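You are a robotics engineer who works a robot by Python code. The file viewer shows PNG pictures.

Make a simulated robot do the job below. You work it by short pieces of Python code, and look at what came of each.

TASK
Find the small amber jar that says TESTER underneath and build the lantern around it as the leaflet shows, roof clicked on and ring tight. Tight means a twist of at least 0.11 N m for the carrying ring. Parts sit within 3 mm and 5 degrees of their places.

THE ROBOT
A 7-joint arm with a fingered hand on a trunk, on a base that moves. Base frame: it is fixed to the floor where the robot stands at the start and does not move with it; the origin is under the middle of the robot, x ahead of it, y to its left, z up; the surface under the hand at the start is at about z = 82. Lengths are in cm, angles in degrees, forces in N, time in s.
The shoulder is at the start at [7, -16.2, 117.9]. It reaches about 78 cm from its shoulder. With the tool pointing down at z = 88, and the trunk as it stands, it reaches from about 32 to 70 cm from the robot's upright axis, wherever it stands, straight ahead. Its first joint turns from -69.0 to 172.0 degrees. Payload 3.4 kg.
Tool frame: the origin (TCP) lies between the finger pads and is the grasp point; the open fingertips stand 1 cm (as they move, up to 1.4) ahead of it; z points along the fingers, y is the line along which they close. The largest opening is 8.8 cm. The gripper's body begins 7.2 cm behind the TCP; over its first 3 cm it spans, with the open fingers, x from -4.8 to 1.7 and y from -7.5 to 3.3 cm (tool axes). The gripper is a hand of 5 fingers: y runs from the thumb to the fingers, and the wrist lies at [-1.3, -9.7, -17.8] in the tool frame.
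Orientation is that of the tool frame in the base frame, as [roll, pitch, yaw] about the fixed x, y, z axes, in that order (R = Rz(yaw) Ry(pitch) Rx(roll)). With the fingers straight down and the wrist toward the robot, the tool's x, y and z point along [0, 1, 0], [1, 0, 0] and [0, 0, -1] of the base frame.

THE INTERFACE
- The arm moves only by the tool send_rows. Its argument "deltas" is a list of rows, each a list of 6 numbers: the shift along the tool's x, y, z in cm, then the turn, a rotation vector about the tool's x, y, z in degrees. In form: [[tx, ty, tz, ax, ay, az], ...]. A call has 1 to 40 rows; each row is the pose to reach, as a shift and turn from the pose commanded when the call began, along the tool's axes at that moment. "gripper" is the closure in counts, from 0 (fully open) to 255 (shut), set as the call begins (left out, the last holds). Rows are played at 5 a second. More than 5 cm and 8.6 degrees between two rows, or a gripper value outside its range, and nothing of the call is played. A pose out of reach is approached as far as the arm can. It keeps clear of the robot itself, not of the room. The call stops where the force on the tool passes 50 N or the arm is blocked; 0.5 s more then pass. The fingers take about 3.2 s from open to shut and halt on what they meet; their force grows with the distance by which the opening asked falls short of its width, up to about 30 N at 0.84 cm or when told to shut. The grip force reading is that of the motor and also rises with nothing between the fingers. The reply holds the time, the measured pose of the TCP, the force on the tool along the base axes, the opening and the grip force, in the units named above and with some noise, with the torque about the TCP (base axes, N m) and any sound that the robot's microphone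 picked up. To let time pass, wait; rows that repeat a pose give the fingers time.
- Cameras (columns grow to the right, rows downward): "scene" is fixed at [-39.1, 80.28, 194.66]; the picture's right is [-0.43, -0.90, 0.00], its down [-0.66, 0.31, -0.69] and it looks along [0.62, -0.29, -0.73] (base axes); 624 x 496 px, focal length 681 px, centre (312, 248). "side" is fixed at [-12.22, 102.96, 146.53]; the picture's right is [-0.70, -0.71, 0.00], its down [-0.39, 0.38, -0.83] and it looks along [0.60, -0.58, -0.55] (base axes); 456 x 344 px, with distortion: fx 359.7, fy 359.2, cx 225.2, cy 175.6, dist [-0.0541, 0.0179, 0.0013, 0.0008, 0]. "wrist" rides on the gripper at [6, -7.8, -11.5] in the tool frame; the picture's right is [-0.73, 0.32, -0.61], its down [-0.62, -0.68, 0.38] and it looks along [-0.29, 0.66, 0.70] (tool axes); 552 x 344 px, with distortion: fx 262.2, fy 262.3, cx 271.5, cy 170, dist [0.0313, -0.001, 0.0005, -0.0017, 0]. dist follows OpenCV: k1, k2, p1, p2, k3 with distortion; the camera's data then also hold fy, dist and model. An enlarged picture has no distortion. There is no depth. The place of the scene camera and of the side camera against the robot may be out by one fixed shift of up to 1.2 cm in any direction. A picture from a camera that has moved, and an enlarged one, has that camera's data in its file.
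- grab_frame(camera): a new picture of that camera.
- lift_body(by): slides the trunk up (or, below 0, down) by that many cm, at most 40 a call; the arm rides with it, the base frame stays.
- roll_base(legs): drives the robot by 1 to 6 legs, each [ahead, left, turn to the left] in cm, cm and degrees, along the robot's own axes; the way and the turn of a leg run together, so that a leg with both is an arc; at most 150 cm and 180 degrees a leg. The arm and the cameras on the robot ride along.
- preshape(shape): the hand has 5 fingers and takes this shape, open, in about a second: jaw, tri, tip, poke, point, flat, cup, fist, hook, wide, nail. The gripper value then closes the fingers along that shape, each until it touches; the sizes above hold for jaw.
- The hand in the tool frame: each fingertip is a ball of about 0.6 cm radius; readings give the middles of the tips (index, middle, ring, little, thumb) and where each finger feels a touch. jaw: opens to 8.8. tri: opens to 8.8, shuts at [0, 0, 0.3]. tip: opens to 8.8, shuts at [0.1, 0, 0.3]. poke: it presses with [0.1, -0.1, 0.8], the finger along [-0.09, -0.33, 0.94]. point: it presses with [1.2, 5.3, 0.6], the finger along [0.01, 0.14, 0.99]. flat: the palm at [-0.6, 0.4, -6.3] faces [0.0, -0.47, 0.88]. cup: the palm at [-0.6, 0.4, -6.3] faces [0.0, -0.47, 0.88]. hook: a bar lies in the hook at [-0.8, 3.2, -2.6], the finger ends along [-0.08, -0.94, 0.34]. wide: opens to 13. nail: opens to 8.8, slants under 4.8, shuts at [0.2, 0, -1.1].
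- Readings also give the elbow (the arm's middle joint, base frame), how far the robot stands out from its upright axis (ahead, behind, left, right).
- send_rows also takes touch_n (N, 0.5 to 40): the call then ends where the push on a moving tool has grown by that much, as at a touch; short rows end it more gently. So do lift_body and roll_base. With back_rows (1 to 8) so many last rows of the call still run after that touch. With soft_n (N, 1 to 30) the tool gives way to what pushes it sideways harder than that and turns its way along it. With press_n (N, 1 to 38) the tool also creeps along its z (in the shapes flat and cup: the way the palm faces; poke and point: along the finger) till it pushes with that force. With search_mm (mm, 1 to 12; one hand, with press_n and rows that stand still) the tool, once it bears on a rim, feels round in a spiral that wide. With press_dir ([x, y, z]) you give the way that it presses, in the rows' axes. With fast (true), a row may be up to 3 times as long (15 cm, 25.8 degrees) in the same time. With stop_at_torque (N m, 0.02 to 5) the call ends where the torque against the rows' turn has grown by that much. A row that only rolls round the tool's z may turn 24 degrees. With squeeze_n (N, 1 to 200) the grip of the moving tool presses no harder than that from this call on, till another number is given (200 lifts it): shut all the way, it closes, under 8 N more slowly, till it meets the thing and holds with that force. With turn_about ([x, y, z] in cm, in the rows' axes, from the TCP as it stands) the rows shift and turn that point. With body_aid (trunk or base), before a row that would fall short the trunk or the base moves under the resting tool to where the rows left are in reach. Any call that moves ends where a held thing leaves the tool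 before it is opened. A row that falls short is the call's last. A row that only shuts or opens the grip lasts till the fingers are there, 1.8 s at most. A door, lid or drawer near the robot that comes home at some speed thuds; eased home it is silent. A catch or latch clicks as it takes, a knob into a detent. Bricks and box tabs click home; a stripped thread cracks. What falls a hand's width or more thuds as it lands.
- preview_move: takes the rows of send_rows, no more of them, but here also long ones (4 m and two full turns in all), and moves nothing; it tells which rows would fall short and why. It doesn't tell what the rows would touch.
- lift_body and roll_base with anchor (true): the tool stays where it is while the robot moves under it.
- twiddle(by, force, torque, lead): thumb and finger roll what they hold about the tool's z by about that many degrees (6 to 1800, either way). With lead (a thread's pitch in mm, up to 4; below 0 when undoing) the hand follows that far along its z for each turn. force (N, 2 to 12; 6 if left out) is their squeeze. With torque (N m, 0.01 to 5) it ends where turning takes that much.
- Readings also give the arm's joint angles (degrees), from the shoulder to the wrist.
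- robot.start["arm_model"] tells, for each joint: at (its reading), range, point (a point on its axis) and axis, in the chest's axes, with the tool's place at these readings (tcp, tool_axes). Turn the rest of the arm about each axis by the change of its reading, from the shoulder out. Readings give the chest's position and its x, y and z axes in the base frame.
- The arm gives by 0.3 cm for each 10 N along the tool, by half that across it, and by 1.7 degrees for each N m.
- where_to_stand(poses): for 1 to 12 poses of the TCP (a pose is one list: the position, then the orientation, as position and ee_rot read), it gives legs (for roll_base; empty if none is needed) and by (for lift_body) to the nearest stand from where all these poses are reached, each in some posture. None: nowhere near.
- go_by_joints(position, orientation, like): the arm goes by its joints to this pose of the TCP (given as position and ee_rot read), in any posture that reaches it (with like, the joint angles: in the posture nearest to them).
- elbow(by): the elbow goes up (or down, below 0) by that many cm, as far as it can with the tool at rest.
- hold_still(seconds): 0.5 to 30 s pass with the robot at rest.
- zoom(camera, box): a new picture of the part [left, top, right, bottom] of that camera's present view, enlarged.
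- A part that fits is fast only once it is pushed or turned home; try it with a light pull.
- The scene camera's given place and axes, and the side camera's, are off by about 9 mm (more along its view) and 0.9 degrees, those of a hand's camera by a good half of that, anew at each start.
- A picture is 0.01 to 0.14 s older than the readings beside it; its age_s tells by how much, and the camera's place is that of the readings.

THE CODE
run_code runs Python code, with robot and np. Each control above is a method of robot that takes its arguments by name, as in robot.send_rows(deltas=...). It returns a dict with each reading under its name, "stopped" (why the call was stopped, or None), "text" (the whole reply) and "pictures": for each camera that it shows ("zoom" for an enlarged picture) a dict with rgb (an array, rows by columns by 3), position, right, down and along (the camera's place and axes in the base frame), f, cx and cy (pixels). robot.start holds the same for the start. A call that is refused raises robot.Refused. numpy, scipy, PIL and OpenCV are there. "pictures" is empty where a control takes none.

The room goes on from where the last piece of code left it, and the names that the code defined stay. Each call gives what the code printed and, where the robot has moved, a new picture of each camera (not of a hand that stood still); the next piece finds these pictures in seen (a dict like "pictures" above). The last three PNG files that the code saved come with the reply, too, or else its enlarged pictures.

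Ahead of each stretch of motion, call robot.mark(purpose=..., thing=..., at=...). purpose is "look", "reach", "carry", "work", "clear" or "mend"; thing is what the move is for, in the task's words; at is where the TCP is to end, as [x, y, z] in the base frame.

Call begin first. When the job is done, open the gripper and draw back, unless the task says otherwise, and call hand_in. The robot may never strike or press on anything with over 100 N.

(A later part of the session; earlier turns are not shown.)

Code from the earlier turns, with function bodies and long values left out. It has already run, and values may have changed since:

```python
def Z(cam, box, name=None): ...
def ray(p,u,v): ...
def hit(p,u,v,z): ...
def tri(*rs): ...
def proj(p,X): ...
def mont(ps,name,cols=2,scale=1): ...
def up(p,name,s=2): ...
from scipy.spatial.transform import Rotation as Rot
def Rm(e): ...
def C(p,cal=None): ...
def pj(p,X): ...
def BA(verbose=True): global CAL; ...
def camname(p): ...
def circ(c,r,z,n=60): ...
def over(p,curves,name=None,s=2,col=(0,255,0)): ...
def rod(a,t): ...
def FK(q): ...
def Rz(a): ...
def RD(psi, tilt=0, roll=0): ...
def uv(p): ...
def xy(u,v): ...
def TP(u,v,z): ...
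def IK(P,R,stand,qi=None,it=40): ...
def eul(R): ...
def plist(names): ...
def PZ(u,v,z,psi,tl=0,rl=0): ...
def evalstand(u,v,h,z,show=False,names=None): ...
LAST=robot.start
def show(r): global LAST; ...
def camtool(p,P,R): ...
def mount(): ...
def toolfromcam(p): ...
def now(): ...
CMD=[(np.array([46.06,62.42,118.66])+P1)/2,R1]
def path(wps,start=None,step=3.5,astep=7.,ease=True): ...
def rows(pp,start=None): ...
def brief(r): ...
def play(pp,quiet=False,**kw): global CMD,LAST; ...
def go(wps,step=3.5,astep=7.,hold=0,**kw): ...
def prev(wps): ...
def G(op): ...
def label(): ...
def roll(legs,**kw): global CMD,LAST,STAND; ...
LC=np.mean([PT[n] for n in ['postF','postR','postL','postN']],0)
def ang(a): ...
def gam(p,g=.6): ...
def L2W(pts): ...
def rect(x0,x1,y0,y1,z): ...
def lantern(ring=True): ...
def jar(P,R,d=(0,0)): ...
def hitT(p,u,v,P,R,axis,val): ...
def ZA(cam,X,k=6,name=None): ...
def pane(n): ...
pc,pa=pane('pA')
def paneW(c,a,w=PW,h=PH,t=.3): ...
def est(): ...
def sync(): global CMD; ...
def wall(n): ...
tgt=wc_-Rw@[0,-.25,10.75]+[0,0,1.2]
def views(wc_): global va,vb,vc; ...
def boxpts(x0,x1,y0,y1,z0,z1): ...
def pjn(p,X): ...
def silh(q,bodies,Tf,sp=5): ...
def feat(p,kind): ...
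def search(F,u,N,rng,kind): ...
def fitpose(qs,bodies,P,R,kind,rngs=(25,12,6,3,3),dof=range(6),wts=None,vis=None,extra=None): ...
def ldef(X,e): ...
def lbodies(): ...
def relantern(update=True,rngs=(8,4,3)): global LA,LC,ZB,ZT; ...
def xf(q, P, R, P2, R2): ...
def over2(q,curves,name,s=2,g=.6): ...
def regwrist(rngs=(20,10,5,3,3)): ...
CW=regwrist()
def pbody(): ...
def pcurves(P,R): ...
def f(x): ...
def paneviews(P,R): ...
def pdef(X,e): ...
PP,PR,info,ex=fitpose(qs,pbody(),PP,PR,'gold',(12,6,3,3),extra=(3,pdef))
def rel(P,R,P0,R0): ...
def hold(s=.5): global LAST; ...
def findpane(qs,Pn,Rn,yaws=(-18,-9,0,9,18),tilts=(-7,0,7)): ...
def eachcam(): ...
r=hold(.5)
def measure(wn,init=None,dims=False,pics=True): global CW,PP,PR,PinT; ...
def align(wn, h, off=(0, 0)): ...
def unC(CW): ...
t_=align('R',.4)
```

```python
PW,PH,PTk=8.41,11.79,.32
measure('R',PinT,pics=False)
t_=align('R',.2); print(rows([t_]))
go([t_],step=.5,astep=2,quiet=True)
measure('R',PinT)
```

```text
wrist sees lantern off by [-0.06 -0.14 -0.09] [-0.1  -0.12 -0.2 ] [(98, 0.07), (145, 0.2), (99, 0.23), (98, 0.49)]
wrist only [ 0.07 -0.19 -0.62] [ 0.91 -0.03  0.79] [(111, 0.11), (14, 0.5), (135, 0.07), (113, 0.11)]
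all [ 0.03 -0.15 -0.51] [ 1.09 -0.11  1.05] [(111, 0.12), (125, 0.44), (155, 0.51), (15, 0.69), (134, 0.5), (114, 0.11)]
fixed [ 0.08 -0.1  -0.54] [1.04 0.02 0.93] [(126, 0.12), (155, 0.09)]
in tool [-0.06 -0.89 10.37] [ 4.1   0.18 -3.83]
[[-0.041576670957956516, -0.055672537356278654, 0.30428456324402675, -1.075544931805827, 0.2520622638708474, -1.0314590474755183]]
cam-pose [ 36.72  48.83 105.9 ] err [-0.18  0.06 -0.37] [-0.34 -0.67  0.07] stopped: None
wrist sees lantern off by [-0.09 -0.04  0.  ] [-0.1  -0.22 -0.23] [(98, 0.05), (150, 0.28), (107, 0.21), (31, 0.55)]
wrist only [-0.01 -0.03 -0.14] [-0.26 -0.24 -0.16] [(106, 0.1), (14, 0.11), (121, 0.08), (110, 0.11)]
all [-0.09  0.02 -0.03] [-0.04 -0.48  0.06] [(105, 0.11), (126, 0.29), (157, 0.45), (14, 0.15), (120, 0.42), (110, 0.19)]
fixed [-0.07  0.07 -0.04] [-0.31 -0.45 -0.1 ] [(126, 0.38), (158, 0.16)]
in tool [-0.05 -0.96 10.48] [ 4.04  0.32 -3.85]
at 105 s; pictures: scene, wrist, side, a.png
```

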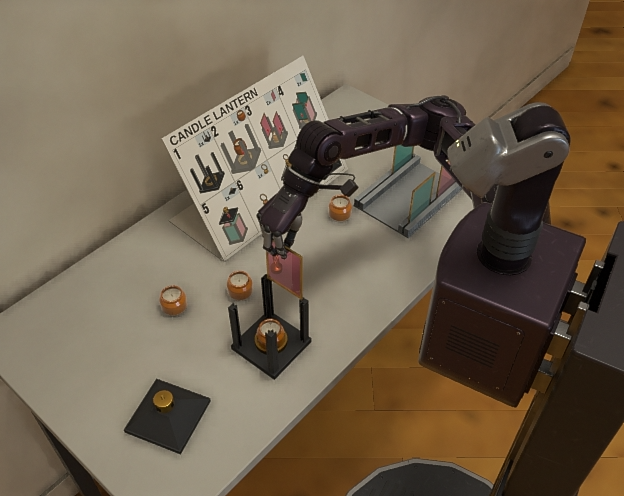

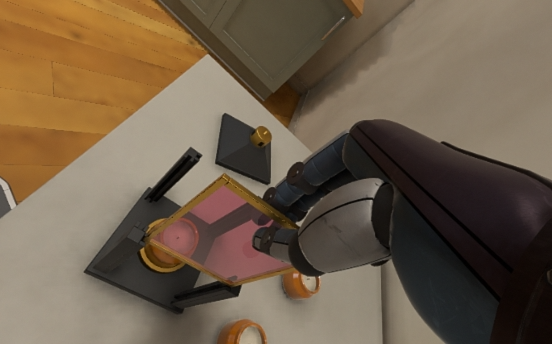

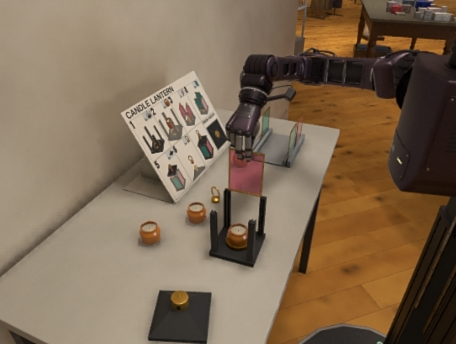

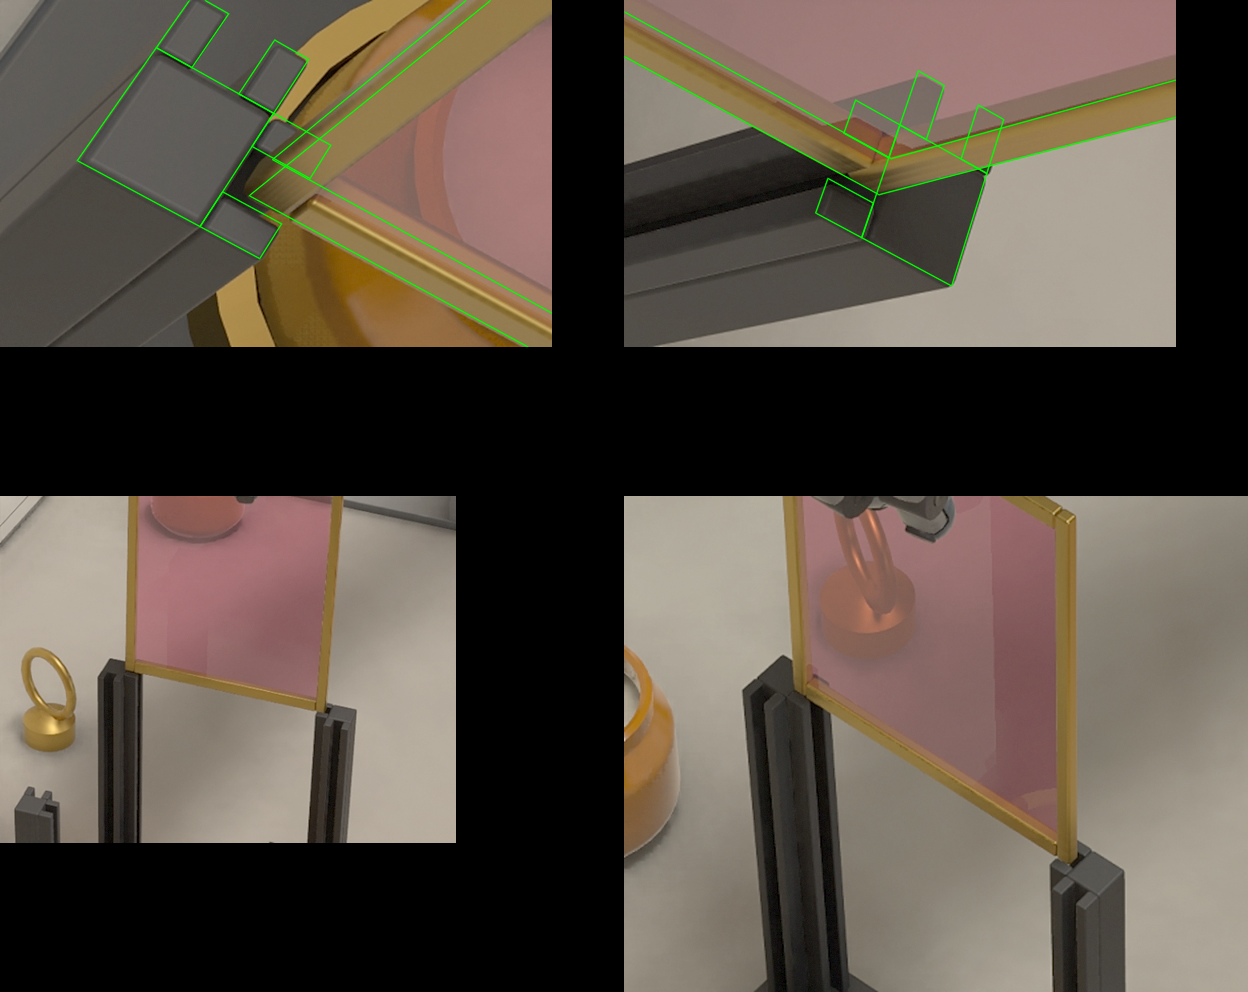

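```python
wc_,Rw=wall('R')
r=go([(CMD[0]+Rw@[.05,0,.3],CMD[1]),(CMD[0]+Rw@[.05,0,1.5],CMD[1])],step=.25,touch_n=2.5)
measure('R',PinT)
```

```text
t: 107.1
position: [36.73, 49.02, 104.47]
ee_rot: [176.0, 0.5, -158.1]
ft_force: [-0.5, -0.4, -0.7]
ft_torque: [0.03, -0.02, 0.04]
opening: 0.02
finger_force: 6.0
fingertips: [[0.69, 0.3, 0.4], [-0.85, 0.43, 0.26], [-2.12, -0.38, -5.42], [-3.07, -0.54, -5.92], [0.08, -0.87, 0.31]]
touch: [[0.72, -0.08, 0.32], [-0.78, -0.05, 0.28], -, -, [0.11, -0.44, 0.36]]
joint angles: [69.8, 50.6, -67.7, 119.9, 89.6, -61.4, -12.2]
elbow: [43.8, 13.53, 116.47]
joints allow a turn about the tool's z of: [190.0, -140.0]
chest position: [-0.81, 28.97, 123.08]
cam-pose [ 36.63  48.79 104.39] err [-0.23  0.05 -0.38] [-0.45 -0.59  0.12] stopped: None
wrist sees lantern off by [-0.06 -0.11 -0.12] [-0.15 -0.14 -0.2 ] [(95, 0.09), (168, 0.24), (89, 0.22), (85, 0.61)]
wrist only [ 0.06 -0.08  1.25] [ 0.48 -0.72  0.46] [(103, 0.12), (8, 0.34), (109, 0.12), (115, 0.1)]
all [ 0.01 -0.04  1.35] [ 0.64 -0.86  0.72] [(103, 0.1), (112, 0.39), (135, 0.36), (8, 0.09), (110, 0.45), (115, 0.14)]
fixed [0.06 0.04 1.32] [ 0.45 -0.75  0.57] [(113, 0.06), (135, 0.07)]
in tool [-0.08 -1.01 10.34] [ 4.64 -0.22 -3.16]
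at 107 s; pictures: scene, wrist, side, a.png
```

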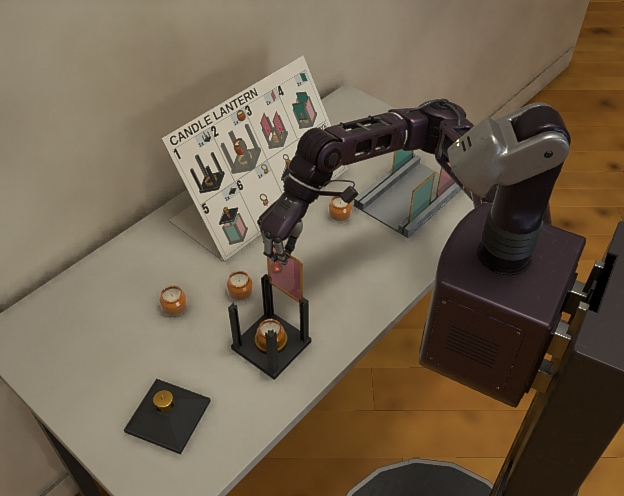

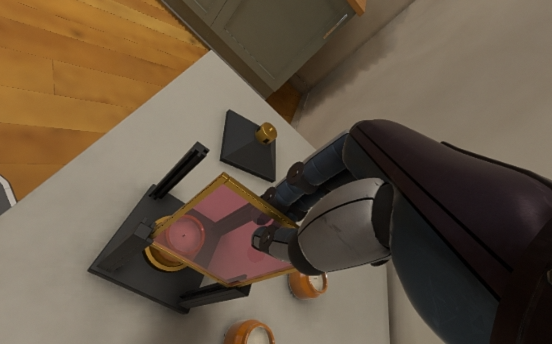

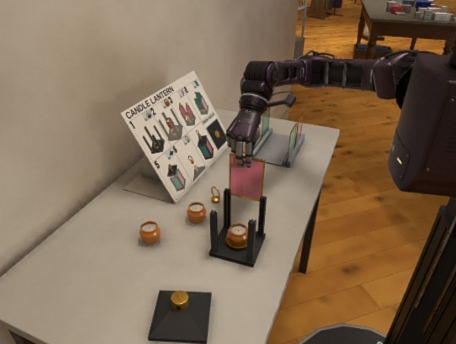

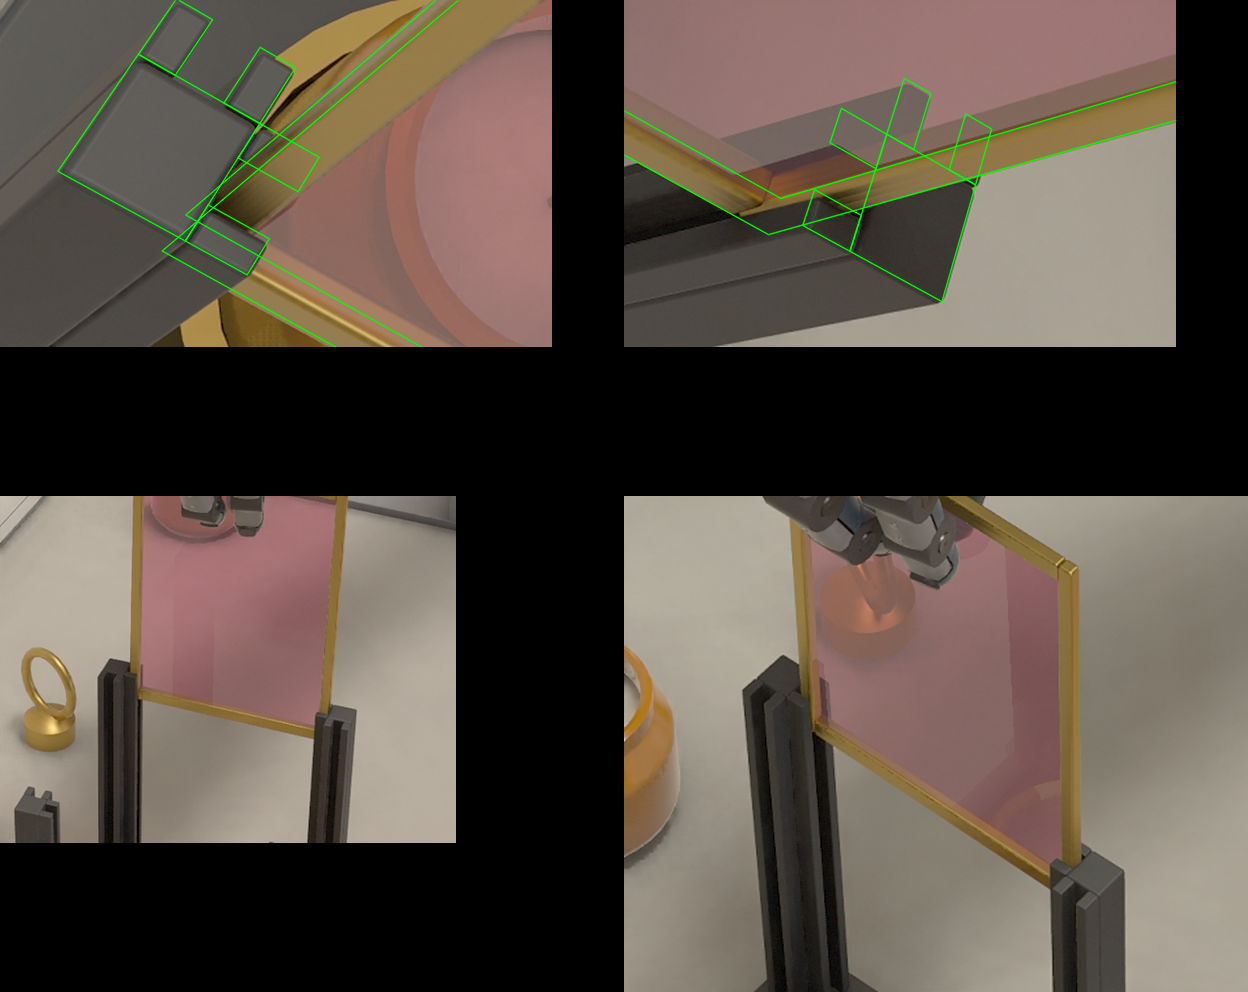

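```python
w=[align('R',-3.5),align('R',-11.3)]
r=go(w,step=1.2,touch_n=3,quiet=True)
if not r['stopped']: r=go([(CMD[0]+[0,0,-.95],CMD[1])],step=.25,touch_n=2.5)
else: brief(r)
relantern(False)
q=C(ZA('side',[*LC[:2],90],4)); over2(q,pcurves(wc_+[0,0,-12.1],Rw),'a.png');
```

```text
cam-pose [36.82 48.85 94.59] err [-0.15  0.04 -0.22] [-0.2  -0.48  0.14] stopped: None
t: 113.0
position: [36.77, 48.87, 93.81]
ee_rot: [175.0, -0.5, -157.4]
ft_force: [-0.3, -0.1, -0.9]
ft_torque: [-0.01, 0.04, -0.01]
opening: 0.02
finger_force: 6.2
fingertips: [[0.69, 0.3, 0.4], [-0.85, 0.43, 0.26], [-2.12, -0.38, -5.42], [-3.07, -0.54, -5.92], [-0.02, -0.74, 0.19]]
touch: [[0.61, -0.08, 0.26], [-0.74, -0.02, 0.2], -, -, [-0.02, -0.29, 0.3]]
joint angles: [56.5, 49.6, -72.0, 113.3, 82.5, -51.2, -22.5]
elbow: [42.11, 13.0, 111.6]
joints allow a turn about the tool's z of: [70.0, -160.0]
chest position: [-0.83, 28.97, 123.08]
stopped in row 4: the force on the tool changed by as much as was asked; the commanded pose now lies on the row's line, as far along as the tool got
cam-pose [36.83 48.85 93.87] err [-0.14  0.04  0.  ] [-0.26 -0.39  0.11] stopped: stopped in row 4: the force on the tool changed by as much as was asked; the commanded pose now lies on the row's line, as far along as the tool got
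lantern [34.8  52.96 95.38] 25.64868261936517 [(257, 0.4), (317, 0.32)] shift [-0.01  0.    0.02] -0.09675586003246295
at 113 s; pictures: scene, wrist, side, a.png
```

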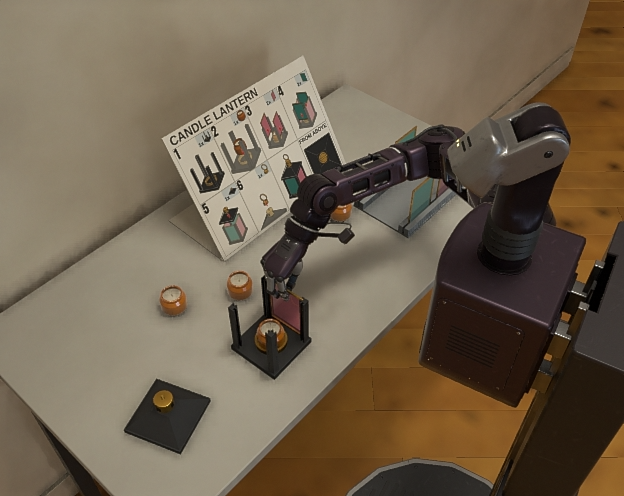

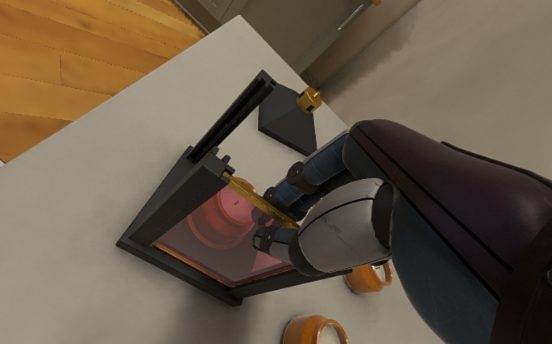

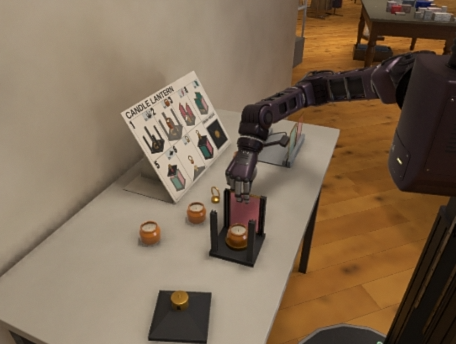

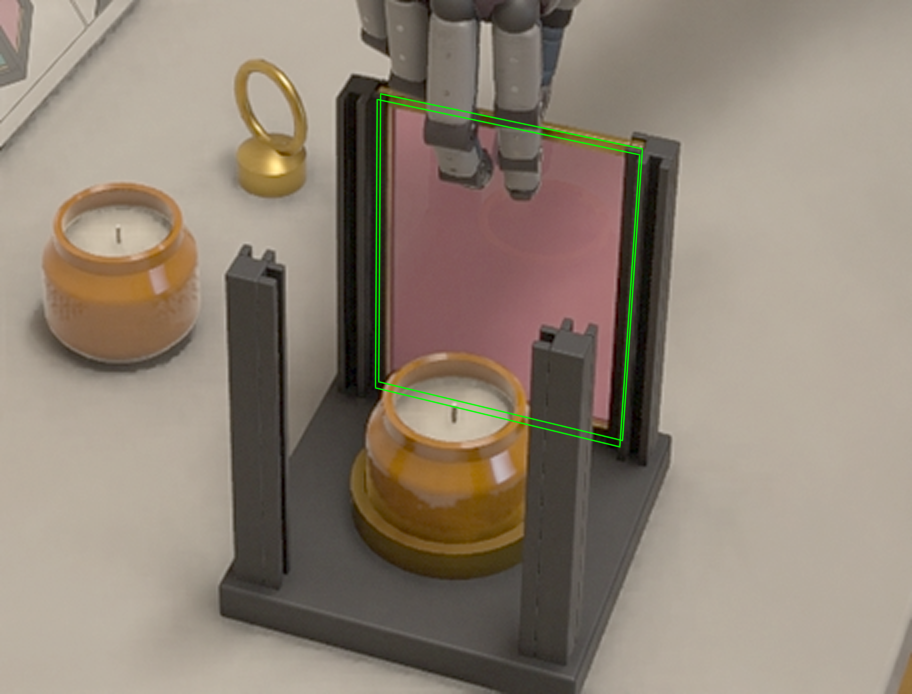

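```python
def release_and_reach(n,label,via):
    global pc,pa
    robot.mark(purpose='clear',thing='pane in its grooves',at=[*map(float,CMD[0]+[0,0,4])])
    play([tuple(CMD)],gripper=G(2.2),quiet=True); sync()
    pc,pa=pane(n)
    robot.mark(purpose='reach',thing=label,at=[*map(float,pc[:2]),93.1])
    w=[(CMD[0]+[0,0,3.5],CMD[1])]+via+[(np.array([*pc[:2],96.5]),RD(pa))]
    prev(w+[(np.array([*pc[:2],93.]),RD(pa)),(np.array([*pc[:2],104.]),RD(pa))])
    r=go(w); look_pane()
def look_pane():
    global rackrel
    Pn,Rn=now(); q=C(ZA('wrist',pc+[0,0,-4],2.2))
    P,R,info=fitpose([q],pbody(),pc-[0,0,PH],RD(pa),'gold',(15,8,4,3),dof=(0,1)); top=P+R@[0,0,-PH]
    rackrel=rel(top,R,Pn,Rn); print('pane top in tool',*rackrel,info,'world shift',top-pc)
    a=C(ZA('side',[*LC[:2],90],4))
    mont([over2(q,pcurves(P,R),None,1),over2(a,[],None,1)],'a.png')
release_and_reach('pB','second pink pane',[PZ(54,22,100,78),PZ(53,-15,100,10)])
```

```text
cam-pose [36.84 48.84 93.87] err [ 0.01 -0.01  0.01] [-0.    0.   -0.01] stopped: None
every row is in reach
fingertips at the last pose, as now bent (base frame): [[57.9, -0.5, 103.7], [58.5, -1.9, 103.8], [56.9, -4.0, 108.8], [57.2, -4.9, 109.4], [55.0, -2.6, 103.8]]
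t: 119.3
position: [56.81, -1.95, 96.65]
ee_rot: [-179.8, 0.1, 112.7]
ft_force: [0.4, 0.5, 0.1]
ft_torque: [-0.04, 0.02, 0.02]
opening: 2.18
finger_force: 0.1
fingertips: [[0.78, 1.7, 0.46], [-0.72, 1.68, 0.33], [-1.99, -0.68, -4.66], [-2.99, -0.7, -5.18], [0.01, -1.74, 0.29]]
joint angles: [58.8, 111.0, -91.1, 91.5, 116.1, -24.0, -21.7]
elbow: [25.49, -9.1, 127.27]
joints allow a turn about the tool's z of: [0.0, -60.0]
chest position: [-0.75, 28.79, 122.92]
cam-pose [56.72 -2.01 96.56] err [ 0.25 -0.12  0.06] [-0.11  0.13  0.27] stopped: None
pane top in tool [ 0.42 -0.27  2.2 ] [-0.16  0.06  0.27] [(72, 0.2)] world shift [-0.16  0.16  0.  ]
at 119 s; pictures: scene, wrist, side, a.png
```

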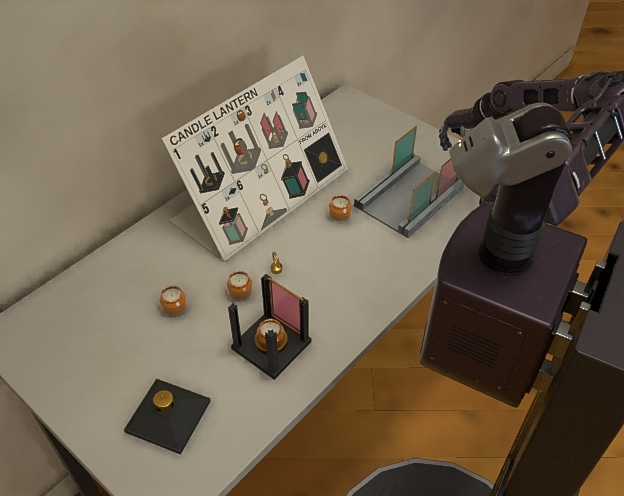

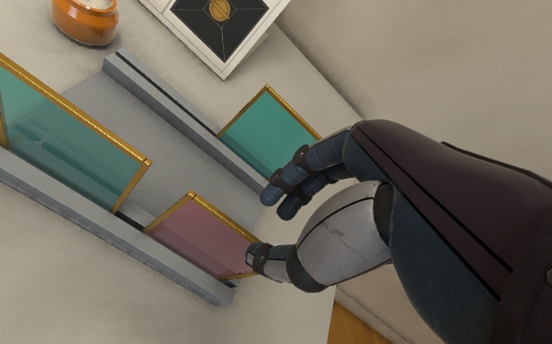

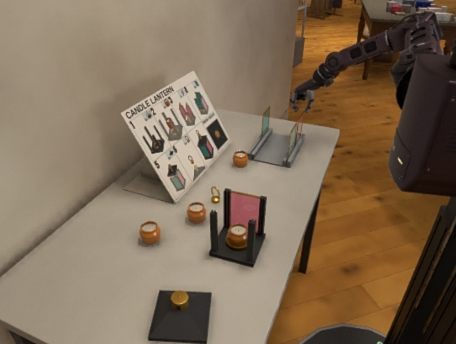

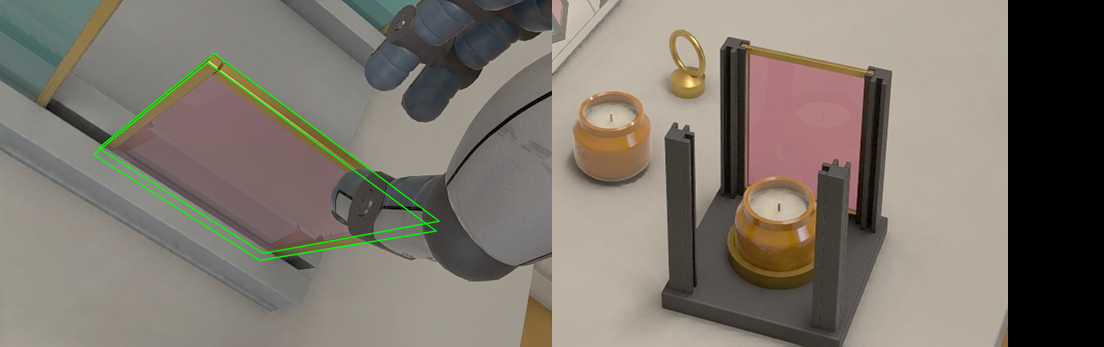

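```python
def grip_and_carry(wn,label,via,dx=None):
    global wc_,Rw
    d=rackrel[0]*[.75,.8,0]+[0,.03,rackrel[0][2]+1.25]
    go([(CMD[0]+CMD[1]@d,CMD[1])],step=2,quiet=True)
    r=play([tuple(CMD)],gripper=255,squeeze_n=5.5)
    if r['finger_force']<4 or 'touch' not in r: return
    wc_,Rw=wall(wn)
    tgt=wc_-Rw@[0,-.25,10.5]+[0,0,1.0]
    w=[(CMD[0]+[0,0,4],CMD[1])]+via(CMD[0].copy(),tgt)+[(tgt,Rw)]
    prev(w+[(tgt-[0,0,13.1],Rw)])
    robot.mark(purpose='carry',thing=label,at=[*map(float,tgt-[0,0,13.])])
    r=go(w,step=3,astep=6.5)
    measure(wn)
grip_and_carry('L','second pink pane into the left-hand grooves',lambda p,t:[(p+[0,0,13.5],RD(pa)),PZ(54,-12,109.5,18),PZ(56,12,109.5,55),(t+[0,0,1.7]+[*xy(.5,-4),0],Rz(-6)@wall('L')[1])])
```

```text
cam-pose [56.5  -1.87 92.97] err [ 0.33 -0.2  -0.08] [-0.13  0.07  0.24] stopped: None
t: 121.5
position: [56.6, -1.74, 93.08]
ee_rot: [-179.8, 0.2, 112.5]
ft_force: [-0.1, 0.2, -0.8]
mean force: [-0.02, 0.0, 0.03]
ft_torque: [0.05, -0.02, 0.0]
opening: 0.04
finger_force: 6.0
fingertips: [[0.75, 0.51, 0.39], [-0.78, 0.59, 0.35], [-2.13, -0.55, -4.86], [-2.99, -0.68, -5.38], [0.08, -0.73, 0.2]]
touch: [[0.62, 0.14, 0.33], [-0.68, 0.14, 0.28], -, -, [0.0, -0.25, 0.25]]
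joint angles: [60.3, 107.9, -98.1, 90.2, 118.4, -18.2, -24.5]
elbow: [26.08, -8.41, 125.99]
joints allow a turn about the tool's z of: [0.0, -70.0]
chest position: [-0.74, 28.78, 122.92]
cam-pose [56.55 -1.76 93.17] err [ 0.38 -0.09  0.12] [-0.08  0.19  0.2 ] stopped: None
every row is in reach
fingertips at the last pose, as now bent (base frame): [[31.8, 57.6, 93.3], [33.1, 58.3, 93.4], [34.9, 57.8, 98.5], [35.7, 58.2, 99.0], [33.0, 56.8, 93.5]]
t: 128.4
position: [32.63, 57.5, 106.89]
ee_rot: [179.8, 0.0, -154.4]
ft_force: [-0.8, -0.4, -0.5]
ft_torque: [0.01, 0.01, -0.01]
opening: 0.0
finger_force: 4.9
fingertips: [[0.75, 0.47, 0.37], [-0.78, 0.59, 0.35], [-2.09, -0.35, -5.55], [-3.1, -0.5, -5.85], [0.11, -0.75, 0.23]]
touch: [[0.81, 0.07, 0.31], [-0.75, 0.12, 0.34], -, -, [0.05, -0.25, 0.29]]
joint angles: [80.3, 31.3, -73.9, 109.2, 88.5, -66.0, -4.6]
elbow: [44.33, 24.17, 118.8]
joints allow a turn about the tool's z of: [160.0, -70.0]
chest position: [-0.85, 29.0, 122.8]
cam-pose [ 32.46  57.58 107.01] err [-0.16  0.08  0.16] [ 0.19  0.24 -0.09] stopped: None
wrist sees lantern off by [-0.26  0.11  0.05] [ 0.01  0.04 -0.14] [(88, 0.06), (170, 0.11), (156, 0.15), (148, 0.24)]
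wrist only [ 0.22 -0.57 -1.23] [ 2.99  1.01 -4.16] [(144, 0.1), (79, 0.06), (124, 0.11), (112, 0.06)]
all [ 0.17 -0.53 -1.11] [ 3.24  0.88 -4.02] [(145, 0.14), (124, 0.42), (141, 0.26), (77, 0.25), (124, 0.48), (112, 0.09)]
fixed [ 0.22 -0.5  -1.15] [ 3.2   1.18 -4.13] [(124, 0.12), (140, 0.09)]
in tool [ 0.04 -0.98 10.54] [ 3.52  0.76 -4.11]
at 128 s; pictures: scene, wrist, side, a.png
```

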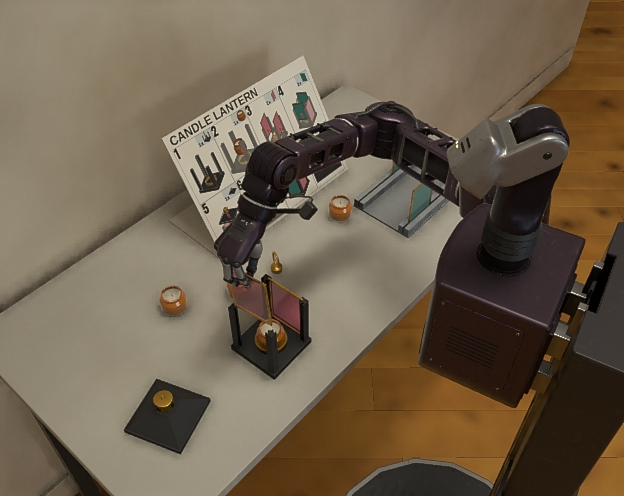

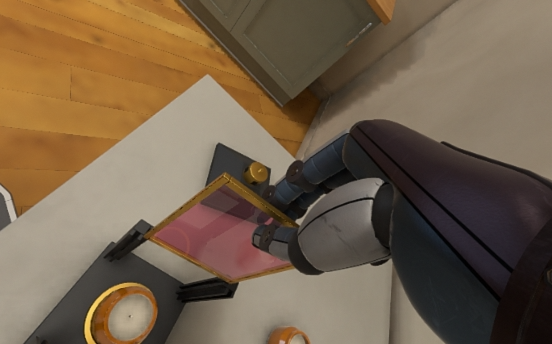

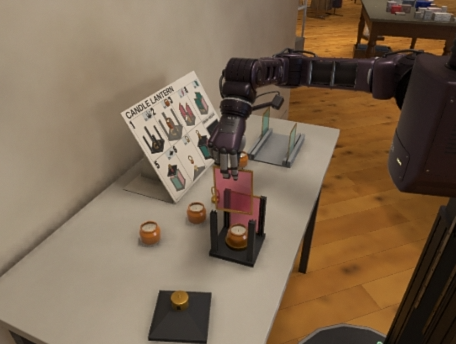

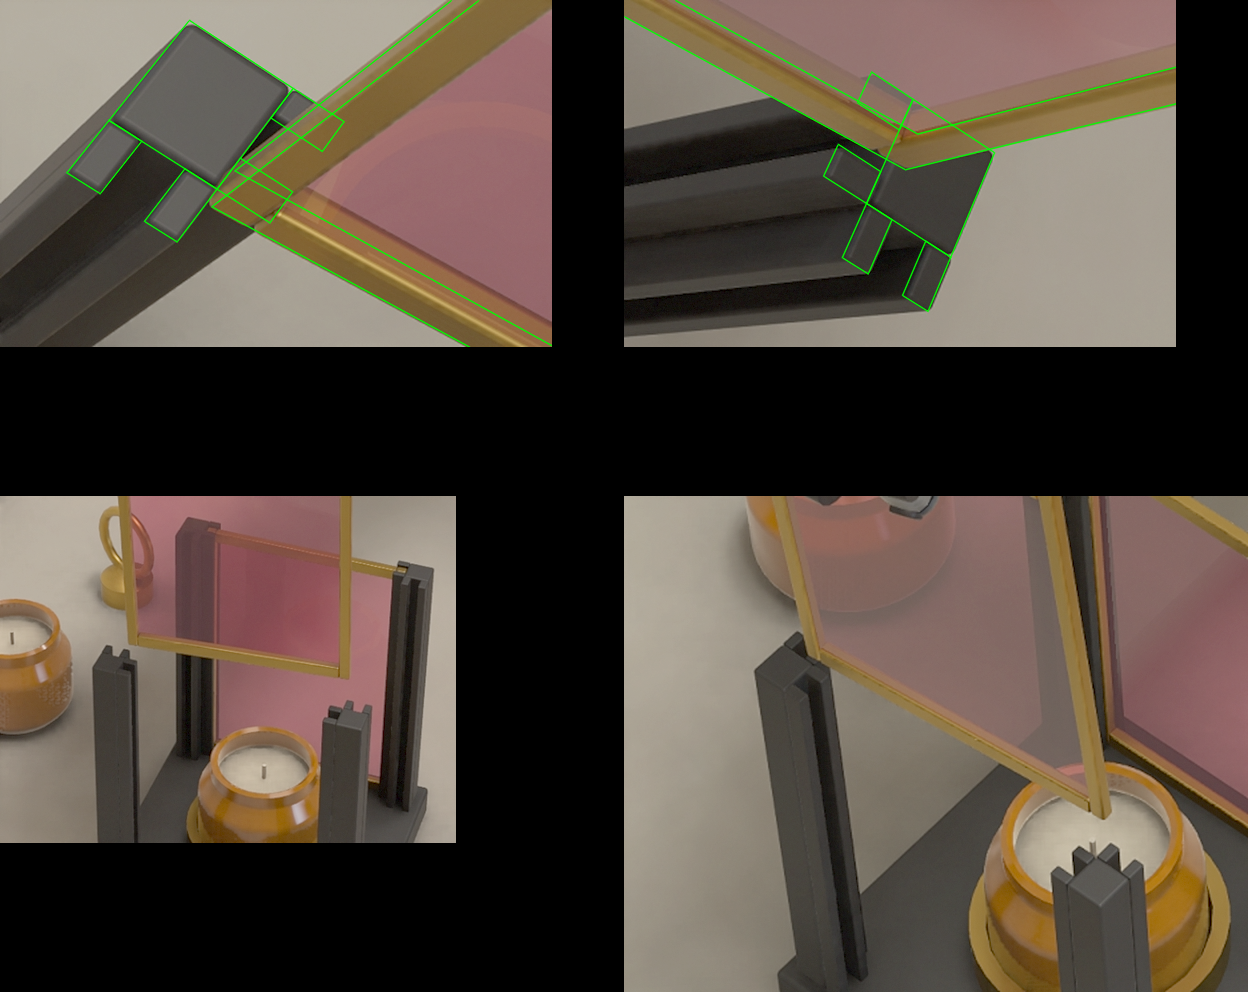

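```python
t_=align('L',.25); print(rows([t_]))
go([t_],step=.5,astep=2,quiet=True)
measure('L',PinT)
```

```text
[[-0.04194161583572899, -0.07707469427493582, 0.8371661795892467, -3.244688477322794, -0.9047077869826461, 4.011616248134448]]
cam-pose [ 32.66  57.35 106.05] err [-0.03 -0.1   0.04] [-0.27  0.18  0.21] stopped: None
wrist sees lantern off by [-0.12 -0.06 -0.04] [-0.04 -0.05 -0.18] [(106, 0.08), (178, 0.13), (159, 0.16), (151, 0.23)]
wrist only [ 0.16 -0.18 -0.35] [ 0.44  0.73 -0.53] [(137, 0.14), (71, 0.09), (106, 0.07), (105, 0.07)]
all [ 0.09 -0.14 -0.23] [ 0.7   0.55 -0.36] [(138, 0.26), (123, 0.27), (144, 0.51), (74, 0.43), (104, 0.44), (104, 0.14)]
fixed [ 0.14 -0.06 -0.26] [ 0.38  0.7  -0.39] [(124, 0.16), (143, 0.1)]
in tool [ 0.15 -0.81 10.44] [ 3.79  1.16 -4.16]
at 129 s; pictures: scene, wrist, side, a.png
```

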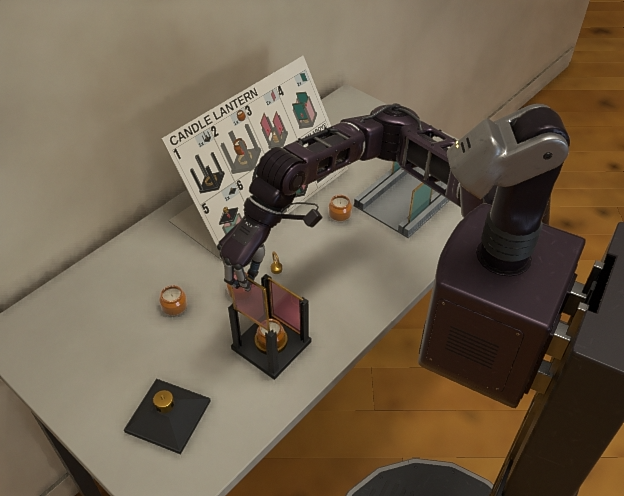

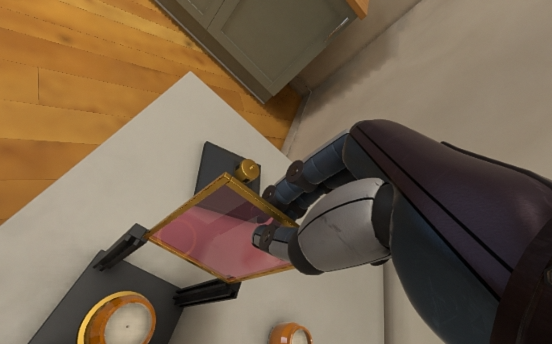

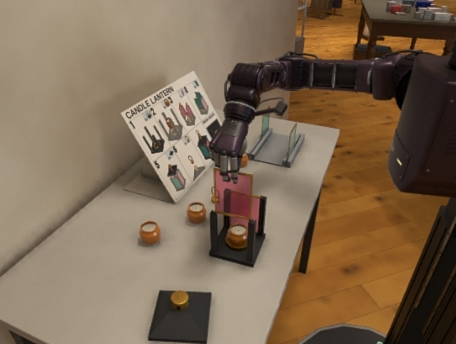

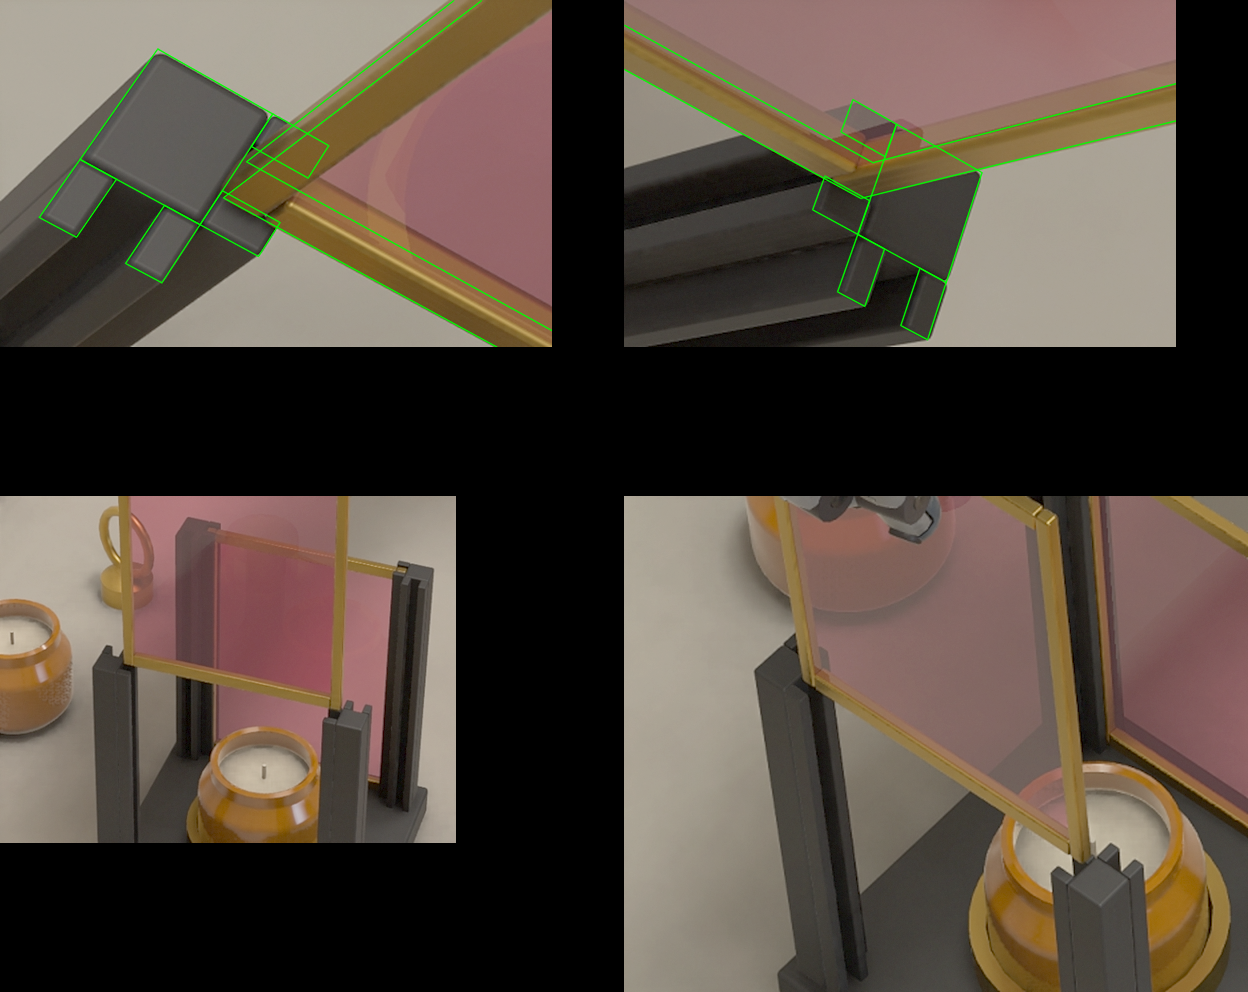

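```python
def enter(wn,dxy):
    wc_,Rw=wall(wn); P,R=CMD
    pp=[(P+Rw@[*dxy,z],R) for z in (0.0,.05,.2,.4,.65,.95,1.3,1.7)]
    r=play(pp,touch_n=2.5); measure(wn,PinT); return r
r=enter('L',(-.08,.11))
```

```text
t: 131.4
position: [32.86, 57.6, 104.22]
ee_rot: [176.9, 0.5, -158.1]
ft_force: [-0.2, 0.4, -1.9]
ft_torque: [0.0, -0.01, -0.05]
opening: 0.03
finger_force: 5.3
fingertips: [[0.75, 0.47, 0.37], [-0.8, 0.6, 0.24], [-2.09, -0.35, -5.55], [-3.1, -0.5, -5.85], [-0.02, -0.66, 0.18]]
touch: [[0.71, -0.03, 0.32], [-0.81, 0.14, 0.33], -, -, [0.14, -0.31, 0.22]]
joint angles: [75.9, 33.2, -75.0, 111.7, 81.6, -60.9, -0.9]
elbow: [44.18, 23.21, 117.15]
joints allow a turn about the tool's z of: [170.0, -90.0]
chest position: [-0.85, 29.01, 122.8]
cam-pose [ 32.92  57.65 104.31] err [ 0.2   0.07 -0.01] [-0.29  0.13  0.21] stopped: None
wrist sees lantern off by [0.06 0.01 0.05] [-0.08 -0.07 -0.16] [(102, 0.07), (155, 0.17), (152, 0.13), (163, 0.27)]
wrist only [ 0.02 -0.04  1.49] [ 0.68  1.18 -0.4 ] [(121, 0.11), (69, 0.06), (74, 0.08), (111, 0.06)]
all [-0.03 -0.01  1.59] [ 0.89  1.05 -0.24] [(123, 0.16), (105, 0.5), (121, 0.53), (70, 0.33), (74, 0.29), (112, 0.09)]
fixed [0.02 0.07 1.55] [ 0.62  1.18 -0.3 ] [(104, 0.09), (121, 0.07)]
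in tool [ 0.39 -0.85 10.51] [ 3.96  1.69 -4.02]
at 131 s; pictures: scene, wrist, side, a.png
```

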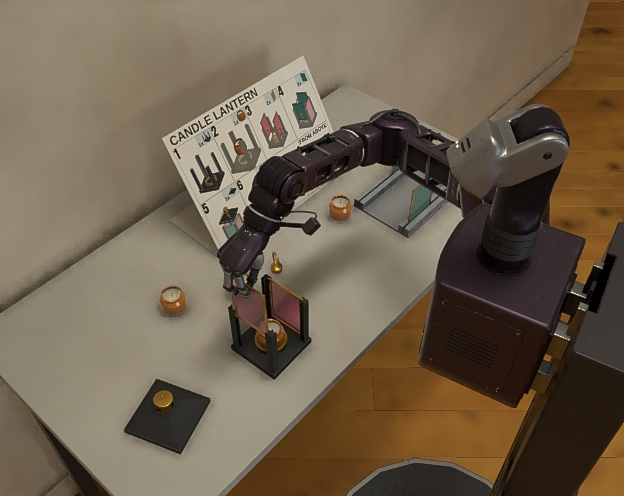

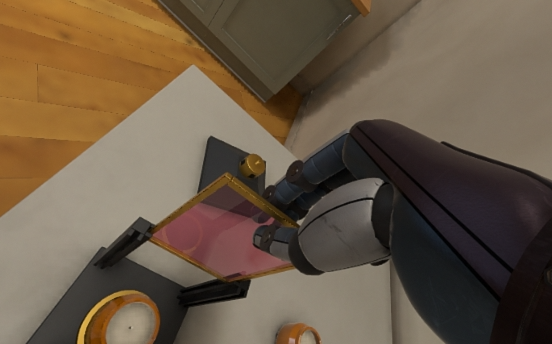

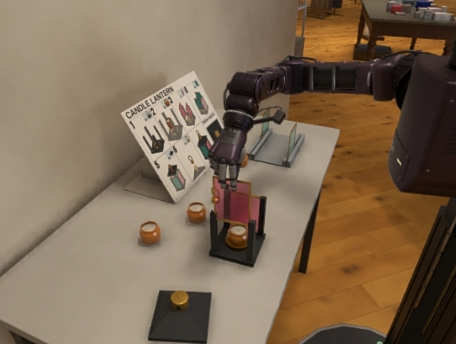

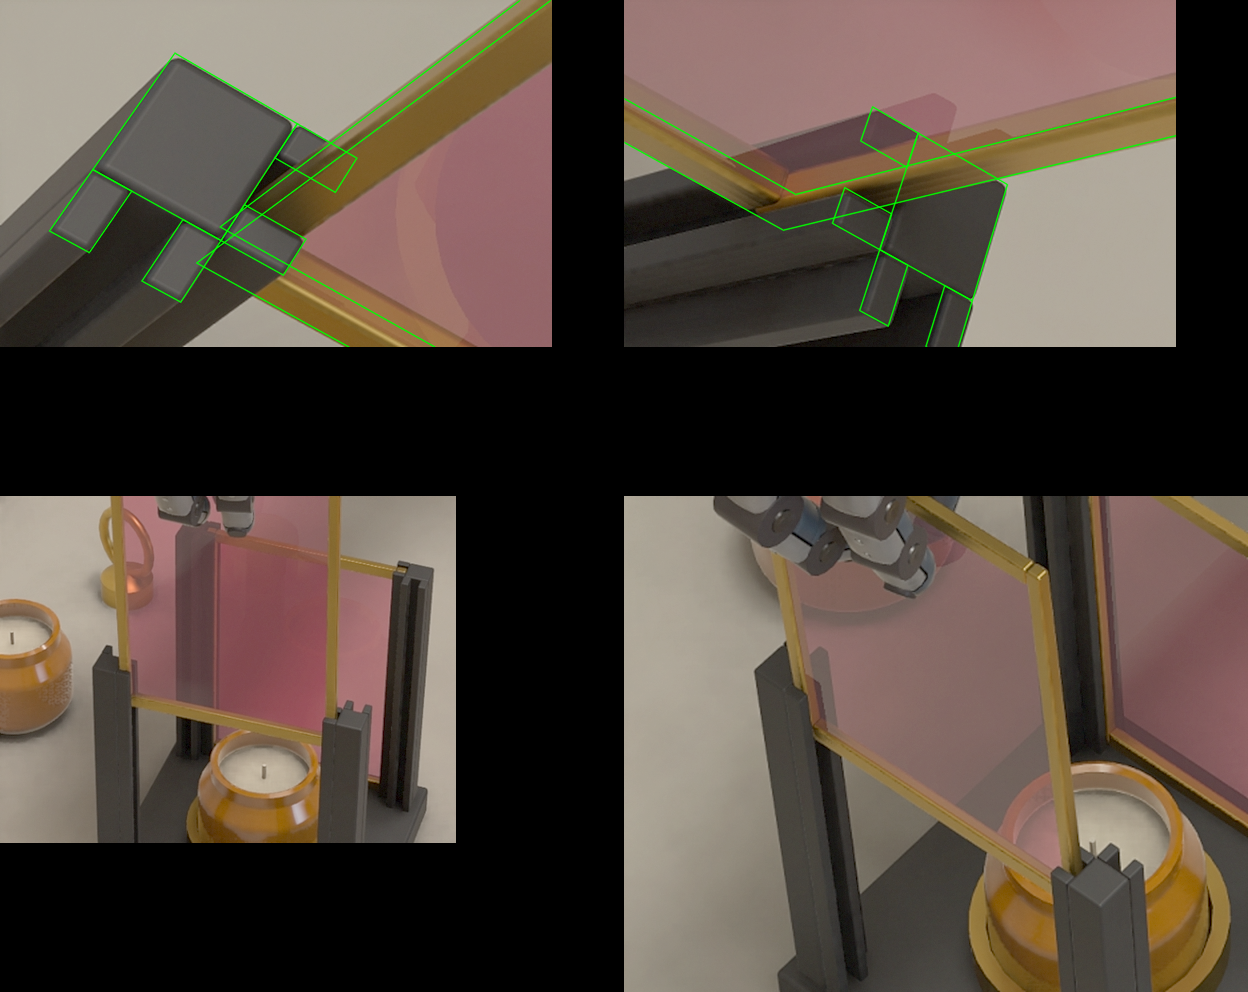

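```python
def slide(wn):
    wc_,Rw=wall(wn)
    w=[align(wn,-3.8),align(wn,-11.3)]; z0=CMD[0][2]; d0=rel(PP,PR,wc_,Rw)[0][2]; za=est()[0][2]
    r=go(w,step=1.2,touch_n=3,quiet=True)
    if not r['stopped']: r=go([(CMD[0]+[0,0,-1.05],CMD[1])],step=.25,touch_n=2.5)
    else: brief(r)
    print('depth',d0+za-est()[0][2]); relantern(False)
    mont([over2(C(ZA('side',[*LC[:2],90],4)),[],None,1),over2(C(ZA('scene',[*LC[:2],89],4.3)),[],None,1)],'a.png')
slide('L')
```

```text
cam-pose [32.64 57.27 94.61] err [ 0.02 -0.11  0.  ] [-0.45  0.31 -0.02] stopped: None
t: 137.4
position: [32.71, 57.39, 93.86]
ee_rot: [176.0, 1.2, -158.5]
ft_force: [-0.2, 0.0, -0.3]
ft_torque: [-0.04, 0.01, -0.01]
opening: 0.03
finger_force: 4.7
fingertips: [[0.79, 0.4, 0.29], [-0.8, 0.6, 0.24], [-2.09, -0.35, -5.55], [-3.1, -0.5, -5.85], [0.04, -0.61, 0.22]]
touch: [[0.83, -0.05, 0.28], [-0.78, 0.19, 0.31], -, -, [0.18, -0.26, 0.29]]
joint angles: [63.9, 33.6, -80.9, 108.3, 69.5, -50.3, -4.9]
elbow: [42.9, 21.53, 111.76]
joints allow a turn about the tool's z of: [50.0, -150.0]
chest position: [-0.63, 29.06, 123.14]
stopped in row 5: the force on the tool changed by as much as was asked; the commanded pose now lies on the row's line, as far along as the tool got
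cam-pose [32.69 57.38 93.8 ] err [ 0.07 -0.    0.24] [-0.43  0.37 -0.08] stopped: stopped in row 5: the force on the tool changed by as much as was asked; the commanded pose now lies on the row's line, as far along as the tool got
depth 12.025358541893098
lantern [34.8  52.96 95.39] 25.786766164557278 [(204, 0.36), (240, 0.38)] shift [-0.01  0.01  0.03] 0.04132768515964358
at 137 s; pictures: scene, wrist, side, a.png
```

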